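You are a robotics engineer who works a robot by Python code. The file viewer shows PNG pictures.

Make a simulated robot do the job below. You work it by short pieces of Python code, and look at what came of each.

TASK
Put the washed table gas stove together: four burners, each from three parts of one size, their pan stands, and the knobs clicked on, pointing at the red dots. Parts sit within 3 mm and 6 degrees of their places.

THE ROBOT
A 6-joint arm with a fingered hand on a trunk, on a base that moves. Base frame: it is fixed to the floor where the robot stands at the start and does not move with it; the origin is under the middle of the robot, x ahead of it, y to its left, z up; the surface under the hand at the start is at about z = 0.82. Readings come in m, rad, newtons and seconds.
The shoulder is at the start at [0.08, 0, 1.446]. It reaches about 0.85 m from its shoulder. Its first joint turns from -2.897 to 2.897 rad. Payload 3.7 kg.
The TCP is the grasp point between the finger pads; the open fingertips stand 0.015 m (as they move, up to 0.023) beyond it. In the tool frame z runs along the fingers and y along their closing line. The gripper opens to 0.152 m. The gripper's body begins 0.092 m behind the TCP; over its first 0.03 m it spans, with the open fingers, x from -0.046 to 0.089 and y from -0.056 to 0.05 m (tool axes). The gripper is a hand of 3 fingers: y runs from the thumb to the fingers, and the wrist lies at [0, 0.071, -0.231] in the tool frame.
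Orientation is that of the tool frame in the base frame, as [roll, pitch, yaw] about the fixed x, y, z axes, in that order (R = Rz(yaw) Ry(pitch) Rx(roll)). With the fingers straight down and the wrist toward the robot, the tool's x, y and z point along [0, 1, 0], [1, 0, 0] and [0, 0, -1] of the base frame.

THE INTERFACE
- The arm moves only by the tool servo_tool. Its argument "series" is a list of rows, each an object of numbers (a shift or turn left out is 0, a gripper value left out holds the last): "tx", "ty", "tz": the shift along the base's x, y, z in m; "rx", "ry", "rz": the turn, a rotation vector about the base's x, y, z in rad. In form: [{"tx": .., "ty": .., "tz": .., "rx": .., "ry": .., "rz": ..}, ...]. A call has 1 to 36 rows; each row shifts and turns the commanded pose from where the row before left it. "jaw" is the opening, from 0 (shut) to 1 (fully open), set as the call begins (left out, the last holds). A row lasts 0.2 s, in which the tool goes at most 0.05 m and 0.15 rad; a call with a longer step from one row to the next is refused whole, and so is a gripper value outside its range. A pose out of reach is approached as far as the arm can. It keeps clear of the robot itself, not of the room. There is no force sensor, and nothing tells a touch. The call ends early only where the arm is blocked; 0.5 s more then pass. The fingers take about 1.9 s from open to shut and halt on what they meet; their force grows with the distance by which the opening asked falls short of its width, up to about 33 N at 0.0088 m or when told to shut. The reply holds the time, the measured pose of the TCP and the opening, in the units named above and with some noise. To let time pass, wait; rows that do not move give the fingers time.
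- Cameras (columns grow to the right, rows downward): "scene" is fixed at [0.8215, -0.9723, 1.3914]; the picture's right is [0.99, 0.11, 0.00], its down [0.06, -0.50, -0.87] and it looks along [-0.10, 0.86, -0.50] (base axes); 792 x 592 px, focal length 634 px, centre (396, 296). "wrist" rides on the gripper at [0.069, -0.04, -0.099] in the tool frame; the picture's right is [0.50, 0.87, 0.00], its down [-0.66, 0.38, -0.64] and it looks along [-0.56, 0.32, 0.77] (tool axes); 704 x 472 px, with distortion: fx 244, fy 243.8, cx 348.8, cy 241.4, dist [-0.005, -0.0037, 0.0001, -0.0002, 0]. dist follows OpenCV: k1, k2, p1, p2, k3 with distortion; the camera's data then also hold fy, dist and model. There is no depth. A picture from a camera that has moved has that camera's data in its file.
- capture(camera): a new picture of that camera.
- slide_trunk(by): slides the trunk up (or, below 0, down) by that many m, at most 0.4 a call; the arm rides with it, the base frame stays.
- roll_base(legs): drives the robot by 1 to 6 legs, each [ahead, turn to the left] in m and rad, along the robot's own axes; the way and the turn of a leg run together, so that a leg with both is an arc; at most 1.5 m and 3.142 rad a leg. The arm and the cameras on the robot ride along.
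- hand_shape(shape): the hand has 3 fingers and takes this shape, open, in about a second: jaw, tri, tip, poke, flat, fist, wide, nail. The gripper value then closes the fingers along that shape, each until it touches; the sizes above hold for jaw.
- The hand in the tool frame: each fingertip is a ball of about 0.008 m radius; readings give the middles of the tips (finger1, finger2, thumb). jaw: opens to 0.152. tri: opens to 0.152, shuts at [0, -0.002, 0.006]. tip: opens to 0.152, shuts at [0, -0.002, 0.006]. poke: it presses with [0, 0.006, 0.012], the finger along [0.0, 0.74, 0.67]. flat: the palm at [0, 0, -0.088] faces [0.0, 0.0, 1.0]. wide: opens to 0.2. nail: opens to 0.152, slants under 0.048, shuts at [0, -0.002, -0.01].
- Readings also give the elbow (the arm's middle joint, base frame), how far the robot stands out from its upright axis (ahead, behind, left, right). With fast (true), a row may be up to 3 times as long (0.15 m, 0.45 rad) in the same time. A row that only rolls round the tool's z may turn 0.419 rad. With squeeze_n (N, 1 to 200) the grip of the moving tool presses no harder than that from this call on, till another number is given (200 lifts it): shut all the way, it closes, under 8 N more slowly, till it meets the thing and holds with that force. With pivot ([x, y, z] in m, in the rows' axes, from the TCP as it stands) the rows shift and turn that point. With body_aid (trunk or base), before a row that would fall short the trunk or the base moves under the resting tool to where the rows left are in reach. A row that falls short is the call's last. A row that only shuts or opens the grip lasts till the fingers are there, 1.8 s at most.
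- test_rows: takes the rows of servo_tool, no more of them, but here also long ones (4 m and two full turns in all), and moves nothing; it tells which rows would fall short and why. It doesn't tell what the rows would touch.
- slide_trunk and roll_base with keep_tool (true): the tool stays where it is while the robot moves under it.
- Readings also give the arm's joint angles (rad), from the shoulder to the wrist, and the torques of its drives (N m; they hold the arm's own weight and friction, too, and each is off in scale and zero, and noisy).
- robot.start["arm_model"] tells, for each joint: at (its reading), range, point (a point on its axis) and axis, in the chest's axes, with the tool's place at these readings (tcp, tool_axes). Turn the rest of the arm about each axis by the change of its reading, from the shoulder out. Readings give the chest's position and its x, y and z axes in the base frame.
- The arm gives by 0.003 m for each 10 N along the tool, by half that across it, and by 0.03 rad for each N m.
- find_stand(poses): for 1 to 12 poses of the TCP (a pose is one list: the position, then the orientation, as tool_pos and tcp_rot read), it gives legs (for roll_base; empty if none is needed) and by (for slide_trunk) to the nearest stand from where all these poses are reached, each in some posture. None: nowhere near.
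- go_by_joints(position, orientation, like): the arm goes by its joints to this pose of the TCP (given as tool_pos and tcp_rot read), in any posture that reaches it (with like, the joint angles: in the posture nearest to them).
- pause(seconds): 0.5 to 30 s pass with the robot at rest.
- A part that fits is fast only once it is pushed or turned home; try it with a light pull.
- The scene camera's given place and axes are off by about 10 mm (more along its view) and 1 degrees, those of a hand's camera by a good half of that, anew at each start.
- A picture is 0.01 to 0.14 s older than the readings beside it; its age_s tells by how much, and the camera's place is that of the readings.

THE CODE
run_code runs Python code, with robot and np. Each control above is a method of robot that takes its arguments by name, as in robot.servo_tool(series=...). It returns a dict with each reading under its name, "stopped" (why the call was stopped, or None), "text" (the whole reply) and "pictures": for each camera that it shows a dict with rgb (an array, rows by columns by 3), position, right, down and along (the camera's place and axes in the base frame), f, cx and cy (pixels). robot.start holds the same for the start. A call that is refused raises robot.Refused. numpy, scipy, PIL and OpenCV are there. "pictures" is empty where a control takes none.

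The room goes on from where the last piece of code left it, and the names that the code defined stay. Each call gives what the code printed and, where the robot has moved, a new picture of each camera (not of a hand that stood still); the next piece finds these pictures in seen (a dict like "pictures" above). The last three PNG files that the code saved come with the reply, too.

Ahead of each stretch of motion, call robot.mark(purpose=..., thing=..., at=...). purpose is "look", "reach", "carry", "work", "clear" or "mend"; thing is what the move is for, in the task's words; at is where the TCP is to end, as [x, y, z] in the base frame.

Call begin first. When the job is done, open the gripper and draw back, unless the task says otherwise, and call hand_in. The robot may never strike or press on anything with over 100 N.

Request:
begin()

```text
The code runs in /workdir/runs/start0.
t: 0.0
tool_pos: [0.5394, -0.0006, 0.9229]
tcp_rot: [3.141, -0.002, 1.571]
finger_gap: 0.1518
shape: jaw
fingertips: [[0.0737, 0.0422, 0.0053], [-0.0728, 0.0421, 0.0061], [-0.0005, -0.0834, 0.006]]
joint angles: [0.0, 0.878, 0.0, 0.435, 0.0, -2.011, 0.0]
joint torques: [-0.05, 14.83, 0.06, 4.68, -0.09, -0.74, -0.09]
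elbow: [0.3654, 0.0015, 1.2527]
trunk travel left (down, up): [-0.806, 0.034]
robot x, y, heading: [-0.002, 0.0038, 0.001]
stands out: [0.66, 0.268, 0.304, 0.304]
chest position: [-0.0009, -0.0004, 1.4469]
chest axes: [[1.0, 0.0, 0.0], [0.0, 1.0, 0.0], [0.0, 0.0, 1.0]]
at 0 s; pictures: scene, wrist
```

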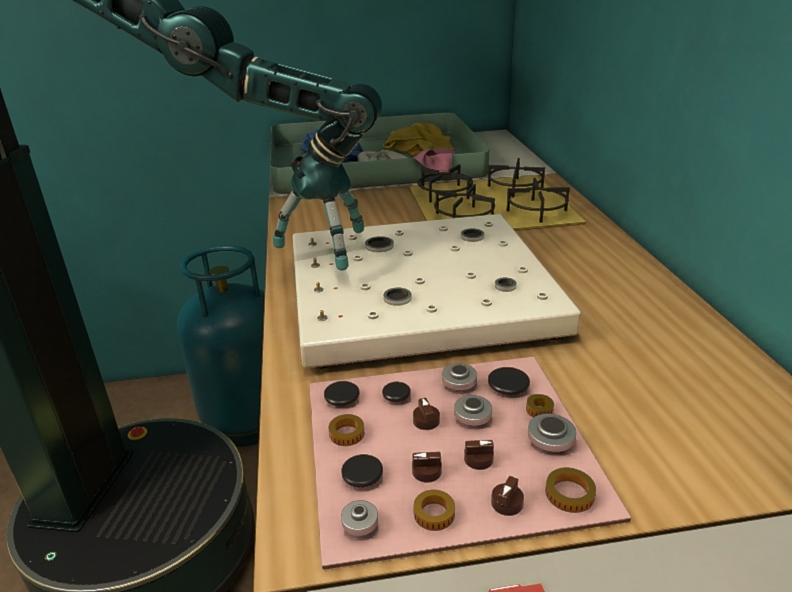

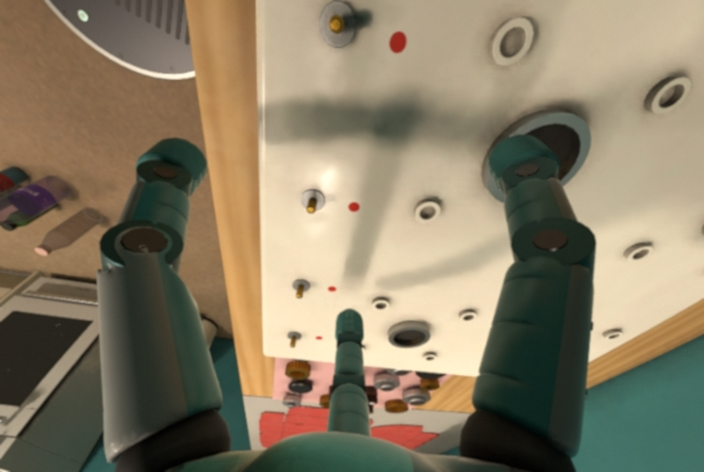

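```python
from PIL import Image
import cv2, os
S=robot.start
for k,v in S.items():
    if k!='pictures': print(k, v)
for c,p in S['pictures'].items():
    print(c,{k:v for k,v in p.items() if k!='rgb'})
def crop(img,x0,y0,x1,y1,s,name):
    im=Image.fromarray(img[y0:y1,x0:x1]).resize((int((x1-x0)*s),int((y1-y0)*s)),Image.LANCZOS); im.save(name)
sc=S['pictures']['scene']['rgb']
crop(sc,295,345,645,575,4,'a.png')
crop(sc,280,200,600,380,4.5,'b.png')
crop(sc,400,145,600,240,7,'c.png')
print(os.listdir('.'))
```

```text
stopped None
text t: 0.0
tool_pos: [0.5394, -0.0006, 0.9229]
tcp_rot: [3.141, -0.002, 1.571]
finger_gap: 0.1518
shape: jaw
fingertips: [[0.0737, 0.0422, 0.0053], [-0.0728, 0.0421, 0.0061], [-0.0005, -0.0834, 0.006]]
joint angles: [0.0, 0.878, 0.0, 0.435, 0.0, -2.011, 0.0]
joint torques: [-0.05, 14.83, 0.06, 4.68, -0.09, -0.74, -0.09]
elbow: [0.3654, 0.0015, 1.2527]
trunk travel left (down, up): [-0.806, 0.034]
robot x, y, heading: [-0.002, 0.0038, 0.001]
stands out: [0.66, 0.268, 0.304, 0.304]
chest position: [-0.0009, -0.0004, 1.4469]
chest axes: [[1.0, 0.0, 0.0], [0.0, 1.0, 0.0], [0.0, 0.0, 1.0]]
t 0.0
tool_pos [0.5394, -0.0006, 0.9229]
tcp_rot [3.141, -0.002, 1.571]
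finger_gap 0.1518
shape jaw
fingertips [[0.0737, 0.0422, 0.0053], [-0.0728, 0.0421, 0.0061], [-0.0005, -0.0834, 0.006]]
joint angles [0.0, 0.878, 0.0, 0.435, 0.0, -2.011, 0.0]
joint torques [-0.05, 14.83, 0.06, 4.68, -0.09, -0.74, -0.09]
elbow [0.3654, 0.0015, 1.2527]
trunk travel left (down, up) [-0.806, 0.034]
robot x, y, heading [-0.002, 0.0038, 0.001]
stands out [0.66, 0.268, 0.304, 0.304]
chest position [-0.0009, -0.0004, 1.4469]
chest axes [[1.0, 0.0, 0.0], [0.0, 1.0, 0.0], [0.0, 0.0, 1.0]]
arm_model {'at': [0.0, 0.87703, 0.0, 0.43476, 0.0, -2.0101, 0.0], 'range': [[-2.86234, 2.86234], [-1.15192, 2.16421], [0.0, 0.0], [0.03491, 2.56563], [-2.86234, 2.86234], [-2.00713, 0.95993], [-3.00197, 3.00197]], 'point': [[0.0799, 0.0, 0.0983], [0.0799, 0.0, 0.0001], [0.1587, 0.0, -0.0654], [0.3648, 0.0, -0.1912], [0.4368, 0.0, -0.2465], [0.6088, 0.0, -0.2921], [0.5638, 0.0, -0.3457]], 'axis': [[0.0, 0.0, -1.0], [0.0, -1.0, 0.0], [0.0, 0.0, 0.0], [0.0, -1.0, 0.0], [0.9667, 0.0, -0.256], [0.0, -1.0, 0.0], [-0.6427, 0.0, -0.7661]], 'slides': [False, False, False, False, False, False, False], 'tcp': [0.5381, 0.0, -0.5226], 'tool_axes': [[0.0, 1.0, -0.0001], [1.0, 0.0, 0.0001], [0.0001, -0.0001, -1.0]]}
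scene {'position': array([ 0.8215, -0.9723,  1.3914]), 'right': array([0.9935, 0.1139, 0.    ]), 'down': array([ 0.0571, -0.4976, -0.8655]), 'along': array([-0.0986,  0.8599, -0.5009]), 'f': 633.5, 'cx': 396.0, 'cy': 296.0, 'age_s': 0.014}
wrist {'position': array([0.4994, 0.0686, 1.0242]), 'right': array([ 0.8659,  0.5002, -0.0014]), 'down': array([ 0.3838, -0.6627,  0.643 ]), 'along': array([ 0.3207, -0.5574, -0.7659]), 'f': 244.0, 'cx': 348.8, 'cy': 241.4, 'fy': 243.8, 'dist': array([-0.005 , -0.0037,  0.0001, -0.0002,  0.    ]), 'model': 'radial', 'age_s': 0.05}
['now.json', '.link', '.new', 'a.png', '.mark', 'c.png', '.shown', 'printed.txt', 'pics', 'b.png']
at 0 s; pictures: a.png, b.png, c.png
```

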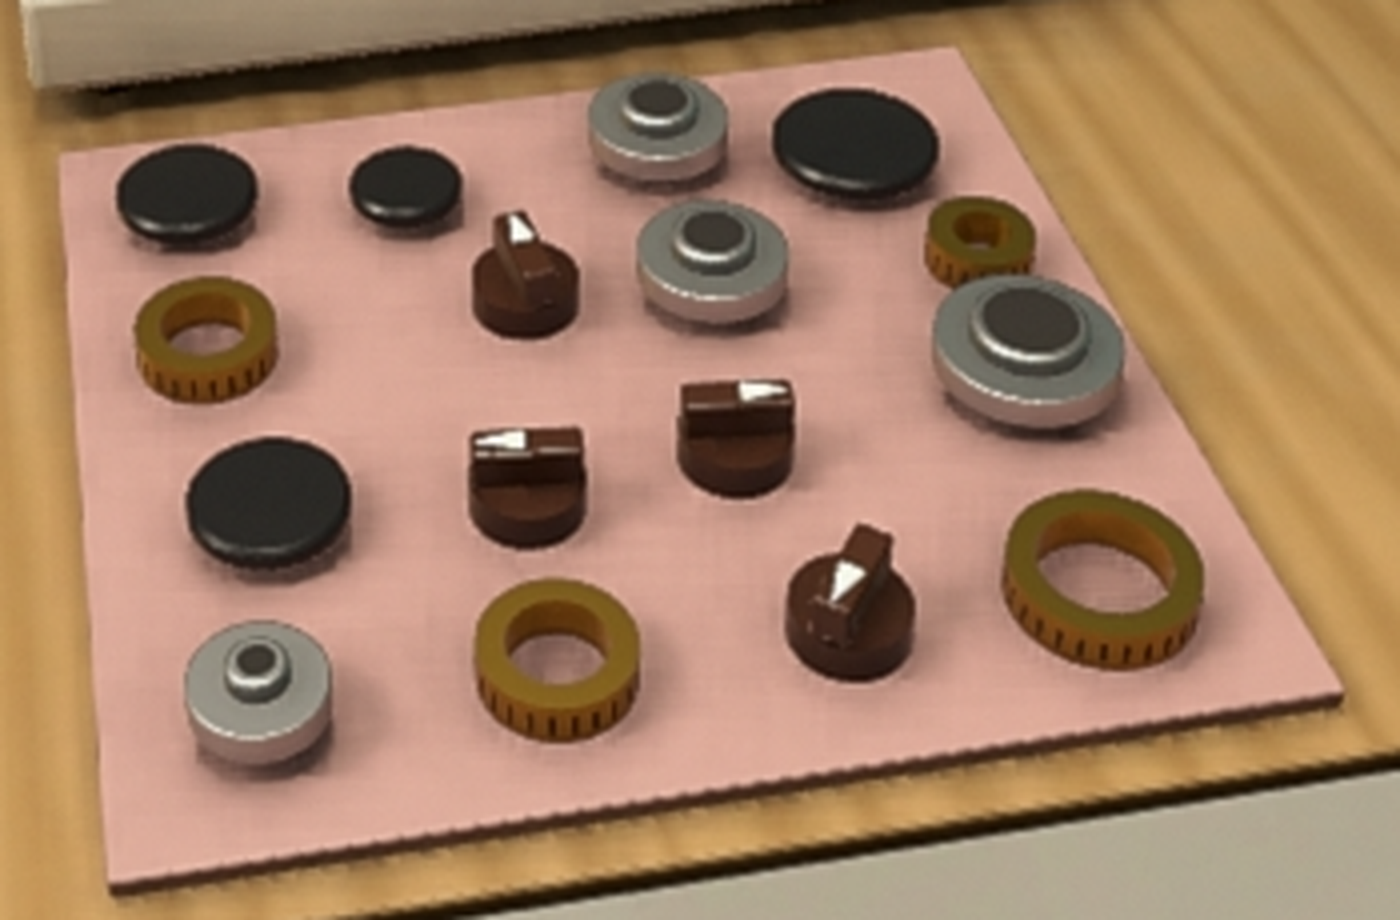

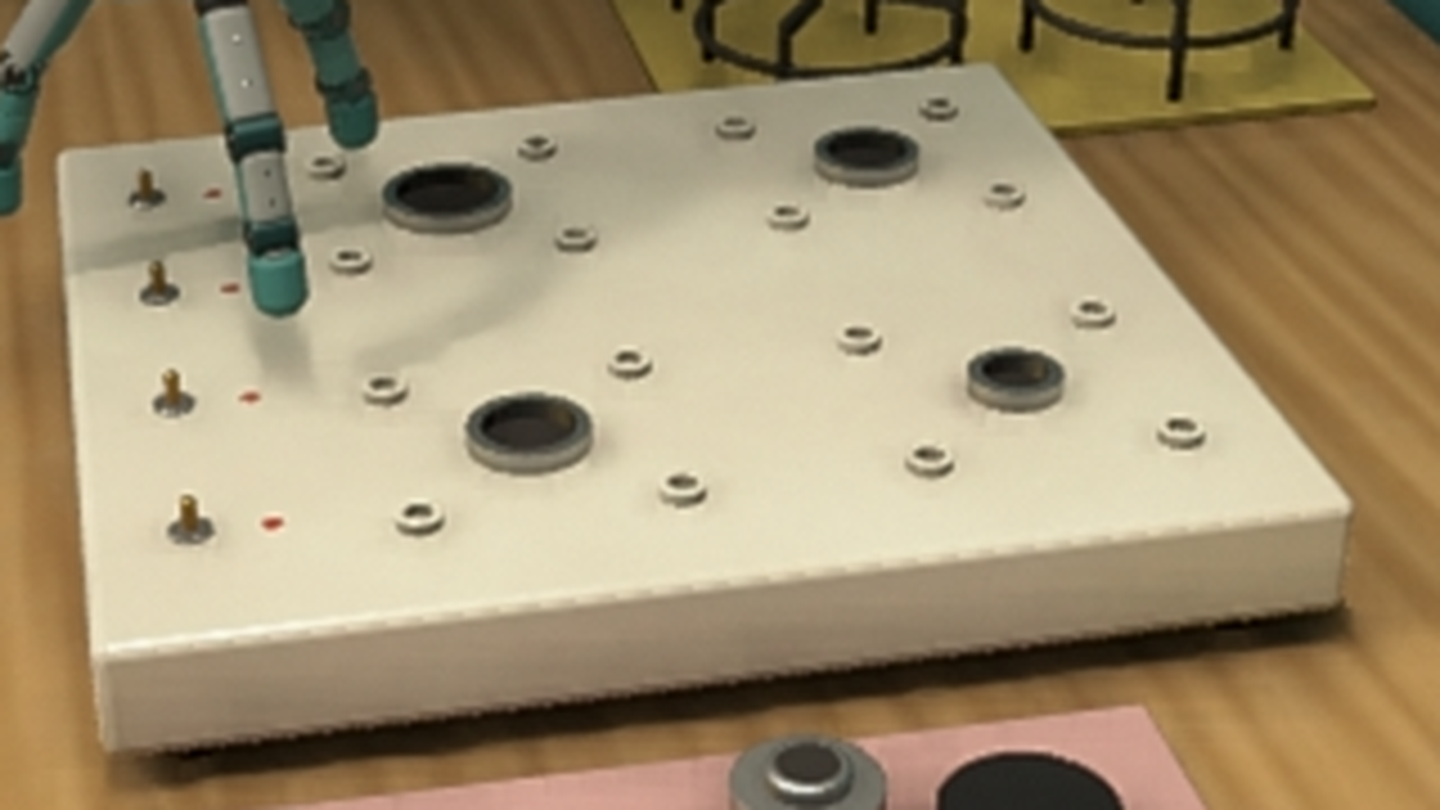

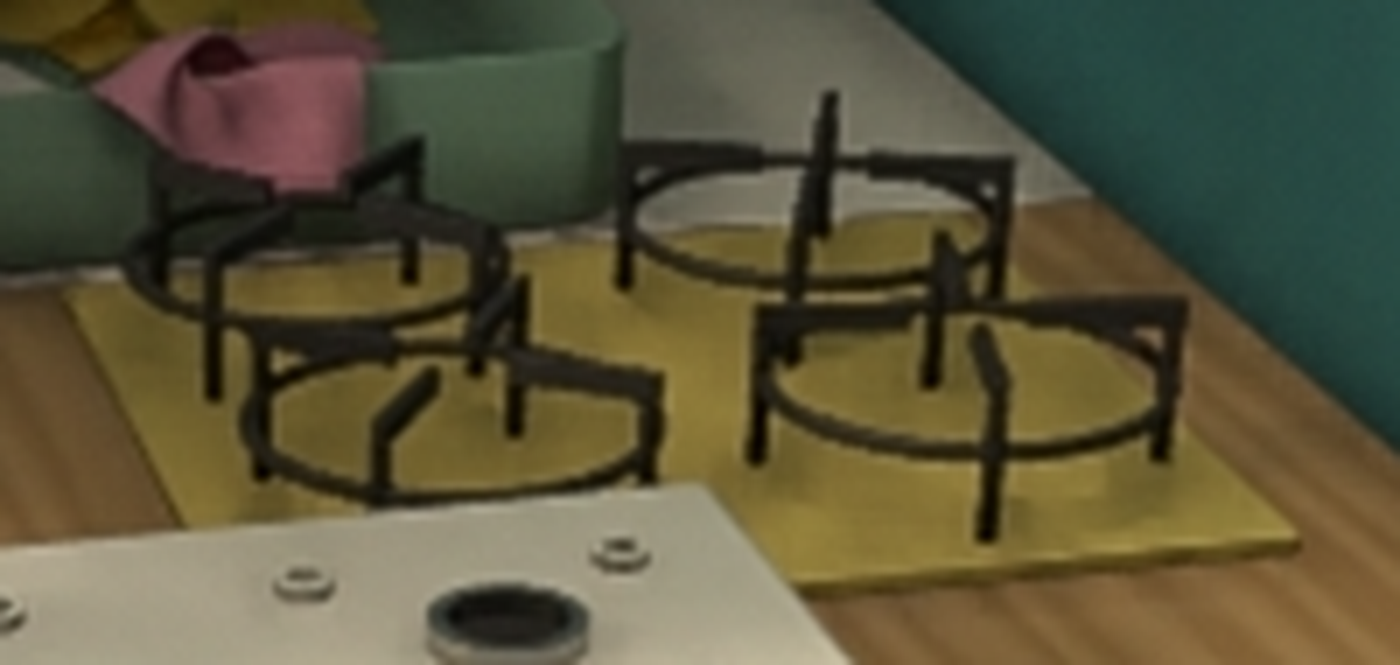

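```python
import pickle, time
def cap(cam,n=4):
    ims=[];ps=[]
    for i in range(n):
        r=robot.capture(camera=cam); p=r['pictures'][cam]; ims.append(p['rgb'].astype(np.float32)); ps.append(p)
    p=dict(ps[-1]); p['rgb']=np.clip(np.mean(ims,0)+.5,0,255).astype(np.uint8); p['f32']=np.mean(ims,0)
    for k in ['position','right','down','along']:
        p[k]=np.mean([q[k] for q in ps],0)
    p['all']=[{k:v for k,v in q.items() if k!='rgb'} for q in ps]
    p['r']={k:v for k,v in r.items() if k!='pictures'}
    return p
t0=time.time()
sc0=cap('scene',8); w0=cap('wrist',8)
print(time.time()-t0)
print(w0['r'])
for q in w0['all']: print(q['position'],q['along'])
crop(w0['rgb'],0,0,704,472,2.2,'a.png')
crop(sc0['rgb'],0,0,792,592,2,'b.png')
```

```text
22.34695339202881
{'stopped': None, 'text': 'taken', 'taken': ''}
[0.4994 0.0686 1.0242] [ 0.3207 -0.5574 -0.7659]
[0.4994 0.0686 1.0242] [ 0.3207 -0.5574 -0.7659]
[0.4994 0.0686 1.0242] [ 0.3207 -0.5574 -0.7659]
[0.4994 0.0686 1.0242] [ 0.3207 -0.5574 -0.7659]
[0.4994 0.0686 1.0242] [ 0.3207 -0.5574 -0.7659]
[0.4994 0.0686 1.0242] [ 0.3207 -0.5574 -0.7659]
[0.4994 0.0686 1.0242] [ 0.3207 -0.5574 -0.7659]
[0.4994 0.0686 1.0242] [ 0.3207 -0.5574 -0.7659]
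at 0 s; pictures: a.png, b.png
```

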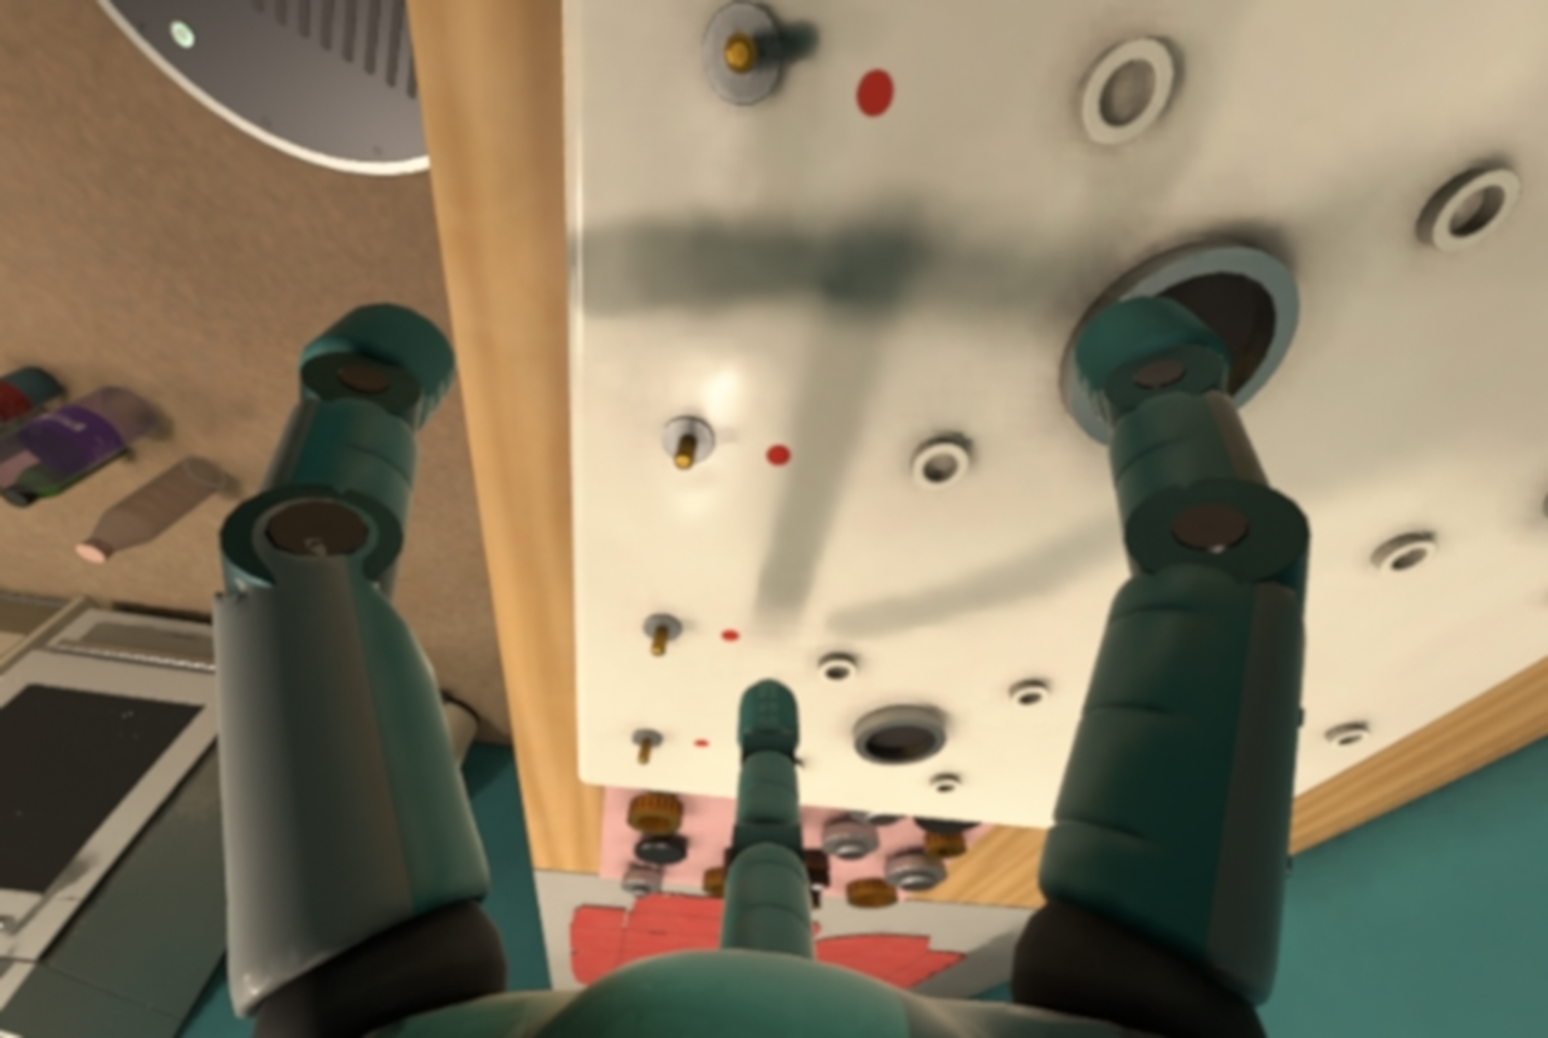

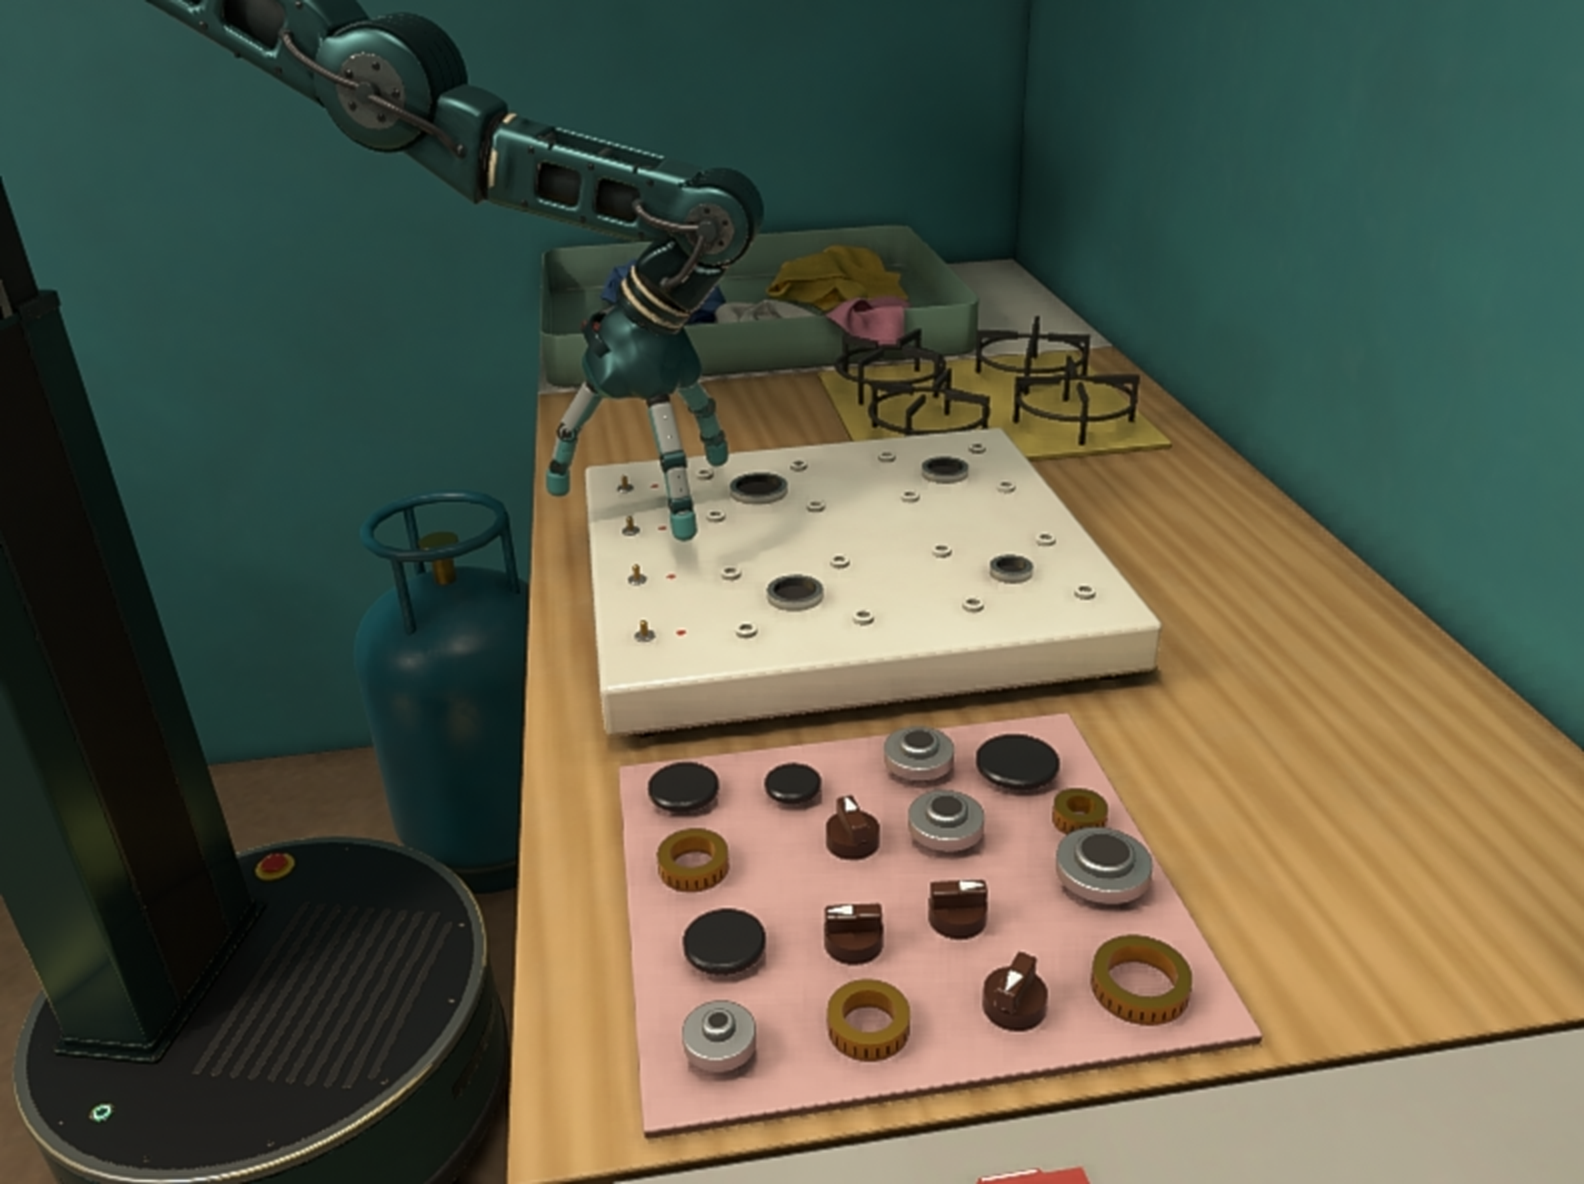

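```python
lib='''
import numpy as np, cv2
from PIL import Image, ImageDraw
from scipy.spatial.transform import Rotation as Rot
from scipy.optimize import least_squares
def camR(p): 
    R=np.array([p['right'],p['down'],p['along']]).T
    u,s,vt=np.linalg.svd(R); return u@vt
class Cam:
    def __init__(s,p,pos=None,R=None):
        s.pos=np.array(p['position'] if pos is None else pos,float); s.R=camR(p) if R is None else R
        s.f=p['f']; s.fy=p.get('fy',p['f']); s.cx=p['cx']; s.cy=p['cy']; s.d=np.array(p.get('dist',np.zeros(5)),float); s.p=p
    def proj(s,X):
        X=np.asarray(X,float); c=(X-s.pos)@s.R
        x=c[...,0]/c[...,2]; y=c[...,1]/c[...,2]; r2=x*x+y*y; k1,k2,p1,p2,k3=s.d
        g=1+k1*r2+k2*r2*r2+k3*r2**3
        xd=x*g+2*p1*x*y+p2*(r2+2*x*x); yd=y*g+p1*(r2+2*y*y)+2*p2*x*y
        return np.stack([s.f*xd+s.cx,s.fy*yd+s.cy],-1)
    def ray(s,uv):
        uv=np.asarray(uv,float); xd=(uv[...,0]-s.cx)/s.f; yd=(uv[...,1]-s.cy)/s.fy; x=xd.copy(); y=yd.copy(); k1,k2,p1,p2,k3=s.d
        for i in range(15):
            r2=x*x+y*y; g=1+k1*r2+k2*r2*r2+k3*r2**3
            x,y=(xd-2*p1*x*y-p2*(r2+2*x*x))/g,(yd-p1*(r2+2*y*y)-2*p2*x*y)/g
        d=np.stack([x,y,np.ones_like(x)],-1)@s.R.T
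        return d/np.linalg.norm(d,axis=-1,keepdims=True)
    def onz(s,uv,z):
        d=s.ray(uv); t=(z-s.pos[2])/d[...,2]; return s.pos+d*t[...,None]
def tri(obs):
    A=np.zeros((3,3));b=np.zeros(3)
    for c,uv in obs:
        d=c.ray(uv); M=np.eye(3)-np.outer(d,d); A+=M; b+=M@c.pos
    X=np.linalg.solve(A,b)
    return X,[np.linalg.norm(np.cross(X-c.pos,c.ray(uv))) for c,uv in obs]
def ortho(cam,img,z,x0,x1,y0,y1,res):
    # picture seen from above: right=+x, up=+y
    xs=np.arange(x0,x1,res)+res/2; ys=np.arange(y1,y0,-res)-res/2
    X,Y=np.meshgrid(xs,ys); P=np.stack([X,Y,np.full_like(X,z)],-1)
    uv=cam.proj(P).astype(np.float32); uv[((P-cam.pos)@cam.R)[...,2]<0.01]=-100
    return cv2.remap(img,uv[...,0],uv[...,1],cv2.INTER_CUBIC)
def gcrop(img,x0,y0,x1,y1,s,name=None,step=10,curves=None,gamma=1.0):
    x0,y0,x1,y1=[int(v) for v in (x0,y0,x1,y1)]
    x0=max(x0,0);y0=max(y0,0);x1=min(x1,img.shape[1]);y1=min(y1,img.shape[0])
    a=img[y0:y1,x0:x1]
    if gamma!=1: a=(255*(a/255.)**gamma)
    a=np.clip(a,0,255).astype(np.uint8)
    im=Image.fromarray(a).resize((int((x1-x0)*s),int((y1-y0)*s)),Image.BICUBIC); d=ImageDraw.Draw(im)
    if step:
        for x in range((x0//step+1)*step,x1,step):
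            X=(x-x0+.5)*s; d.line([X,0,X,6],fill=(255,255,0)); d.text((X+2,6),str(x),fill=(255,255,0))
        for y in range((y0//step+1)*step,y1,step):
            Y=(y-y0+.5)*s; d.line([0,Y,6,Y],fill=(255,255,0)); d.text((8,Y-5),str(y),fill=(255,255,0))
    for c in (curves or []):
        col=(0,255,0)
        if isinstance(c,tuple): c,col=c
        for u,v in np.atleast_2d(c):
            X=(u-x0+.5)*s;Y=(v-y0+.5)*s; d.rectangle([X-.5,Y-.5,X+.5,Y+.5],fill=col)
    if name: im.save(name)
    return im
def circ(c,r,z,n=60):
    a=np.linspace(0,2*np.pi,n,endpoint=False); return np.stack([c[0]+r*np.cos(a),c[1]+r*np.sin(a),np.full(n,z)],-1)
def tile(ims,name,cols=None):
    cols=cols or len(ims); w=max(i.width for i in ims); h=max(i.height for i in ims); rows=(len(ims)+cols-1)//cols
    T=Image.new('RGB',(w*cols,h*rows))
    for k,i in enumerate(ims): T.paste(i,((k%cols)*w,(k//cols)*h))
    T.save(name)
'''
open('lib.py','w').write(lib); exec(lib)
np.set_printoptions(precision=4,suppress=True,linewidth=160)
def reddot(img,u,v,r=8):
    u=int(round(u));v=int(round(v))
    a=img[max(v-r,0):v+r+1,max(u-r,0):u+r+1].astype(float); w=(a[...,0]-a[...,1]); w=w-np.median(w); w[w<0.15*w.max()]=0
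    Y,X=np.mgrid[max(v-r,0):max(v-r,0)+a.shape[0],max(u-r,0):max(u-r,0)+a.shape[1]]
    return np.array([(w*X).sum()/w.sum(),(w*Y).sum()/w.sum()])
cs=Cam(sc0); cw=Cam(w0)
ds=[reddot(sc0['f32'],u,v,4) for u,v in [(327,243),(331,264),(335,288),(340,316)]]
dw=[reddot(w0['f32'],u,v,r) for u,v,r in [(398,42,16),(354,207,10),(332,289,7),(319,338,6)]]
for a,b in zip(ds,dw):
    print(a,b,tri([(cs,a),(cw,b)]), cs.onz(a,.82), cw.onz(b,.82))
Image.fromarray(ortho(cs,sc0['rgb'],0.82,0.4,1.1,-0.3,0.25,0.0005)).save('a.png')
Image.fromarray(ortho(cw,w0['rgb'],0.82,0.4,1.1,-0.3,0.25,0.0005)).save('b.png')
```

```text
[327.0672 242.515 ] [397.548   41.8046] (array([0.5442, 0.0866, 0.8748]), [np.float64(0.025131795445713985), np.float64(0.025131795445714034)]) [0.539  0.2157 0.82  ] [0.5276 0.0826 0.82  ]
[330.6678 263.5714] [353.4258 206.5193] (array([ 0.5712, -0.0035,  0.8777]), [np.float64(0.023821334147213758), np.float64(0.02382133414721376)]) [0.5662 0.121  0.82  ] [ 0.5666 -0.0392  0.82  ]
[335.2453 287.7853] [331.6748 288.5269] (array([ 0.598 , -0.091 ,  0.8795]), [np.float64(0.022766760852060933), np.float64(0.02276676085206081)]) [0.5944 0.0259 0.82  ] [ 0.6058 -0.1608  0.82  ]
[340.1562 315.8584] [318.5843 337.4634] (array([ 0.6241, -0.1771,  0.8808]), [np.float64(0.021487698068344628), np.float64(0.021487698068344253)]) [ 0.622  -0.0695  0.82  ] [ 0.6448 -0.2826  0.82  ]
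at 0 s; pictures: a.png, b.png
```

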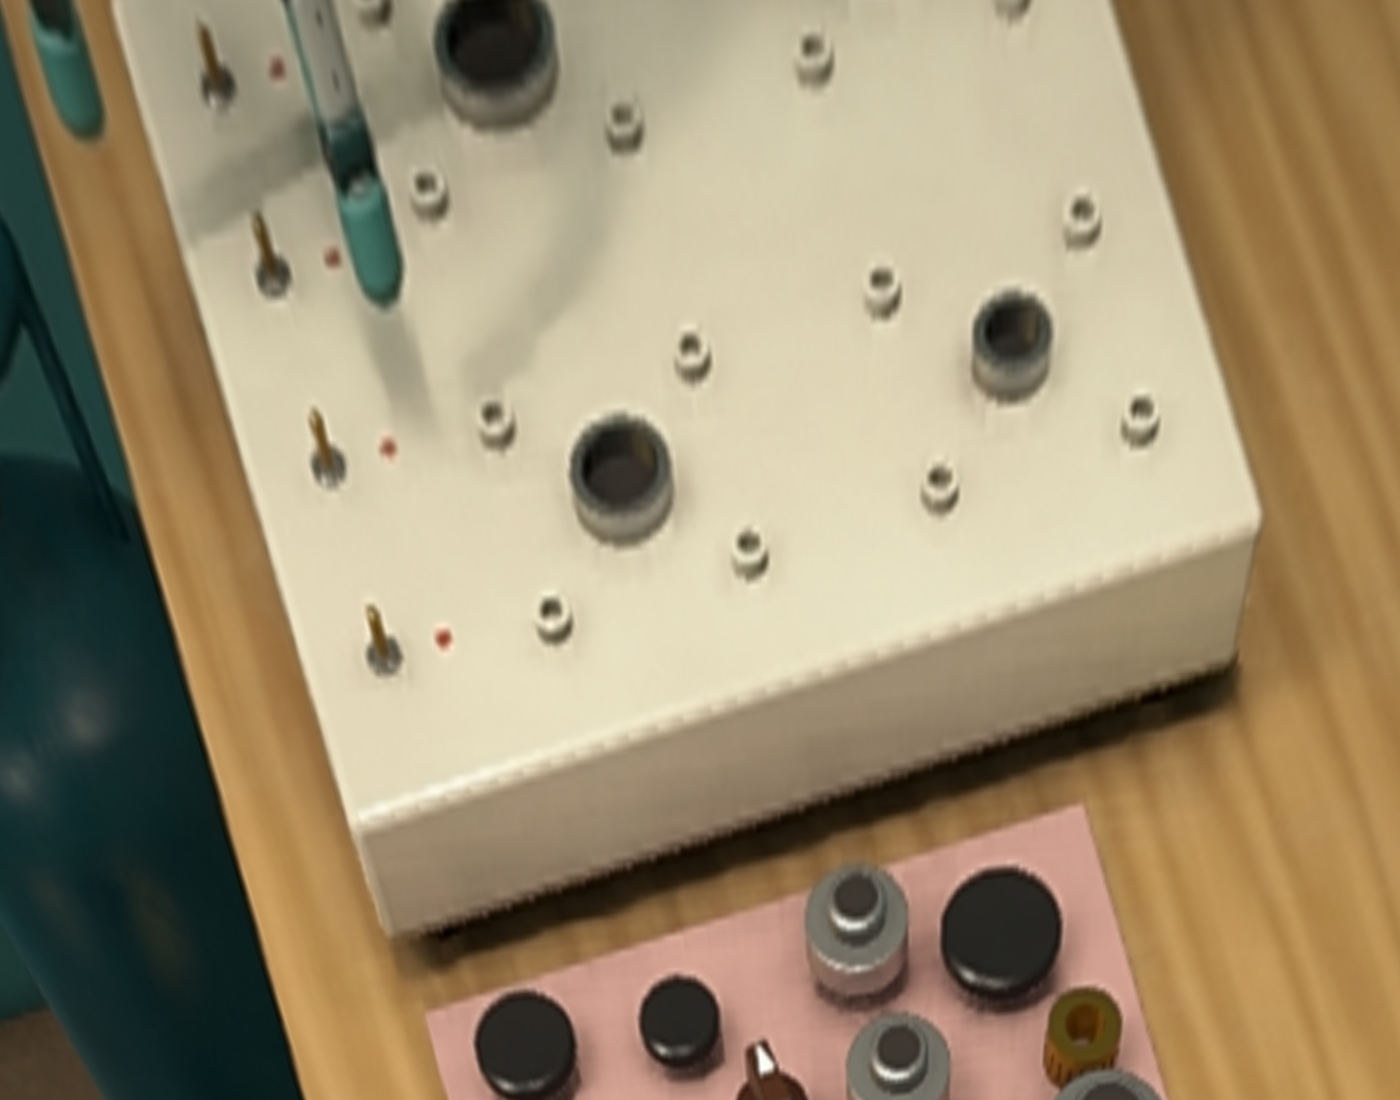

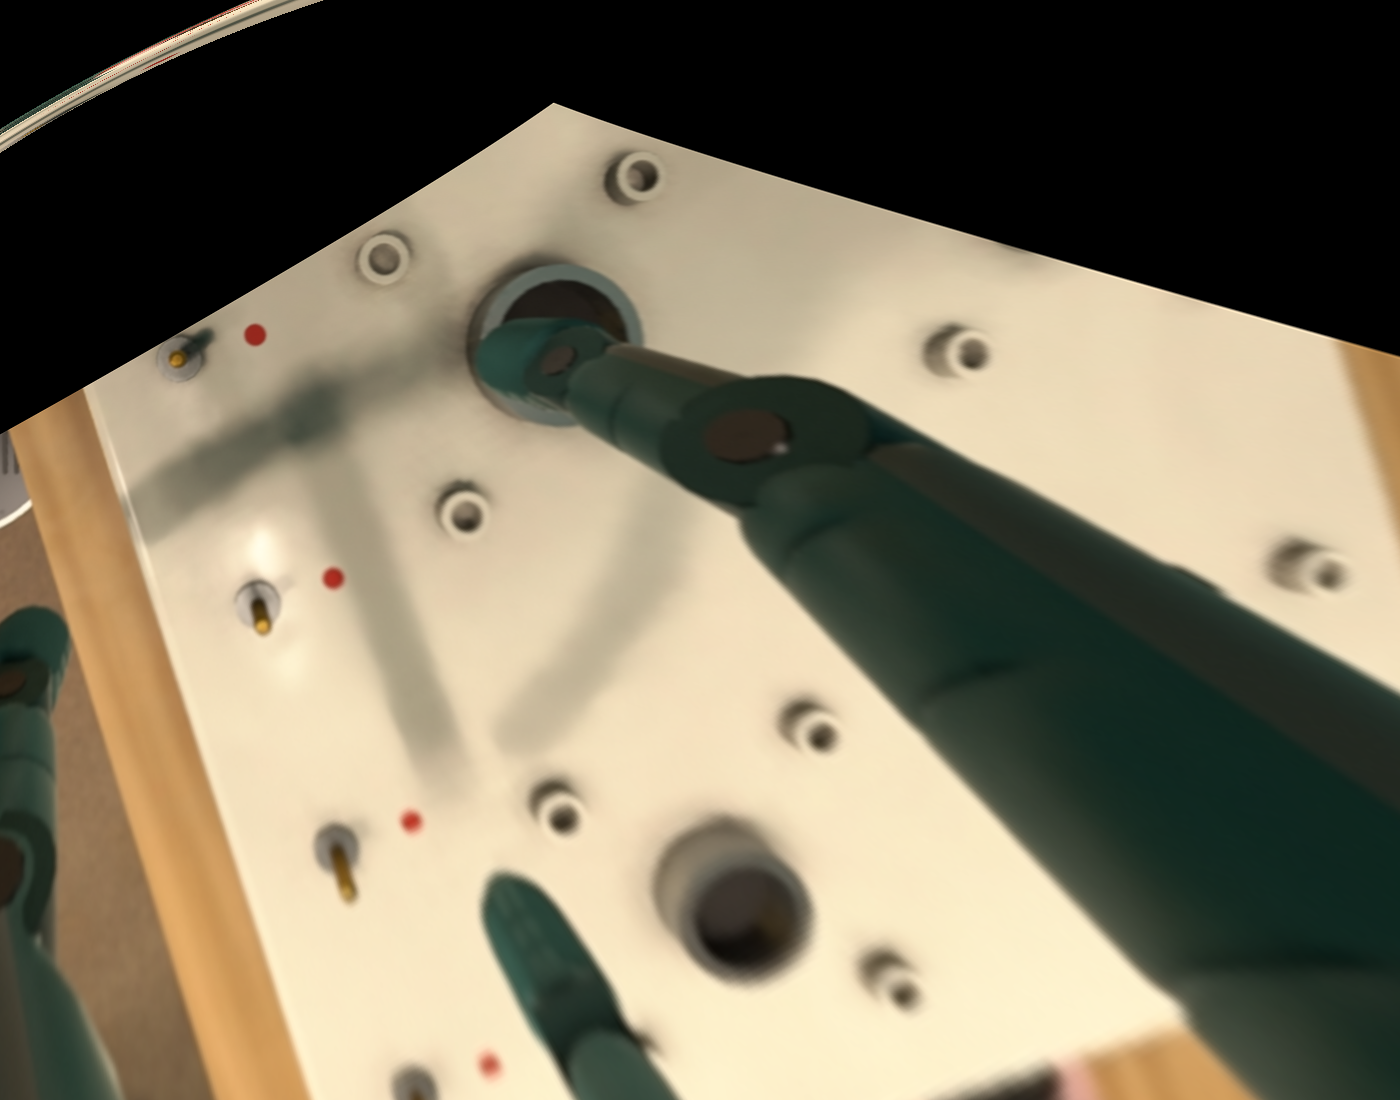

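```python
def pose(r): return np.array(r['tool_pos']),Rot.from_euler('xyz',r['tcp_rot']).as_matrix()
P0,R0=pose(S)
tips=np.array(S['fingertips'])@R0.T+P0
print(tips, cs.proj(tips), cw.proj(tips))
gcrop(sc0['f32'],260,190,400,290,10,'a.png',curves=[cs.proj(tips)])
gcrop(sc0['f32'],290,205,590,345,5.2,'b.png')
gcrop(w0['f32'],110,110,600,380,3.2,'c.png',step=20,curves=[cw.proj(tips)],gamma=0.7)
```

```text
[[ 0.5816  0.0731  0.9178]
 [ 0.5815 -0.0734  0.9167]
 [ 0.456  -0.0011  0.9168]] [[330.8566 228.2806]
 [312.6951 265.2932]
 [251.7493 242.6301]] [[518.3399 149.5736]
 [349.1132 314.6797]
 [184.8106 151.9194]]
at 0 s; pictures: a.png, b.png, c.png
```

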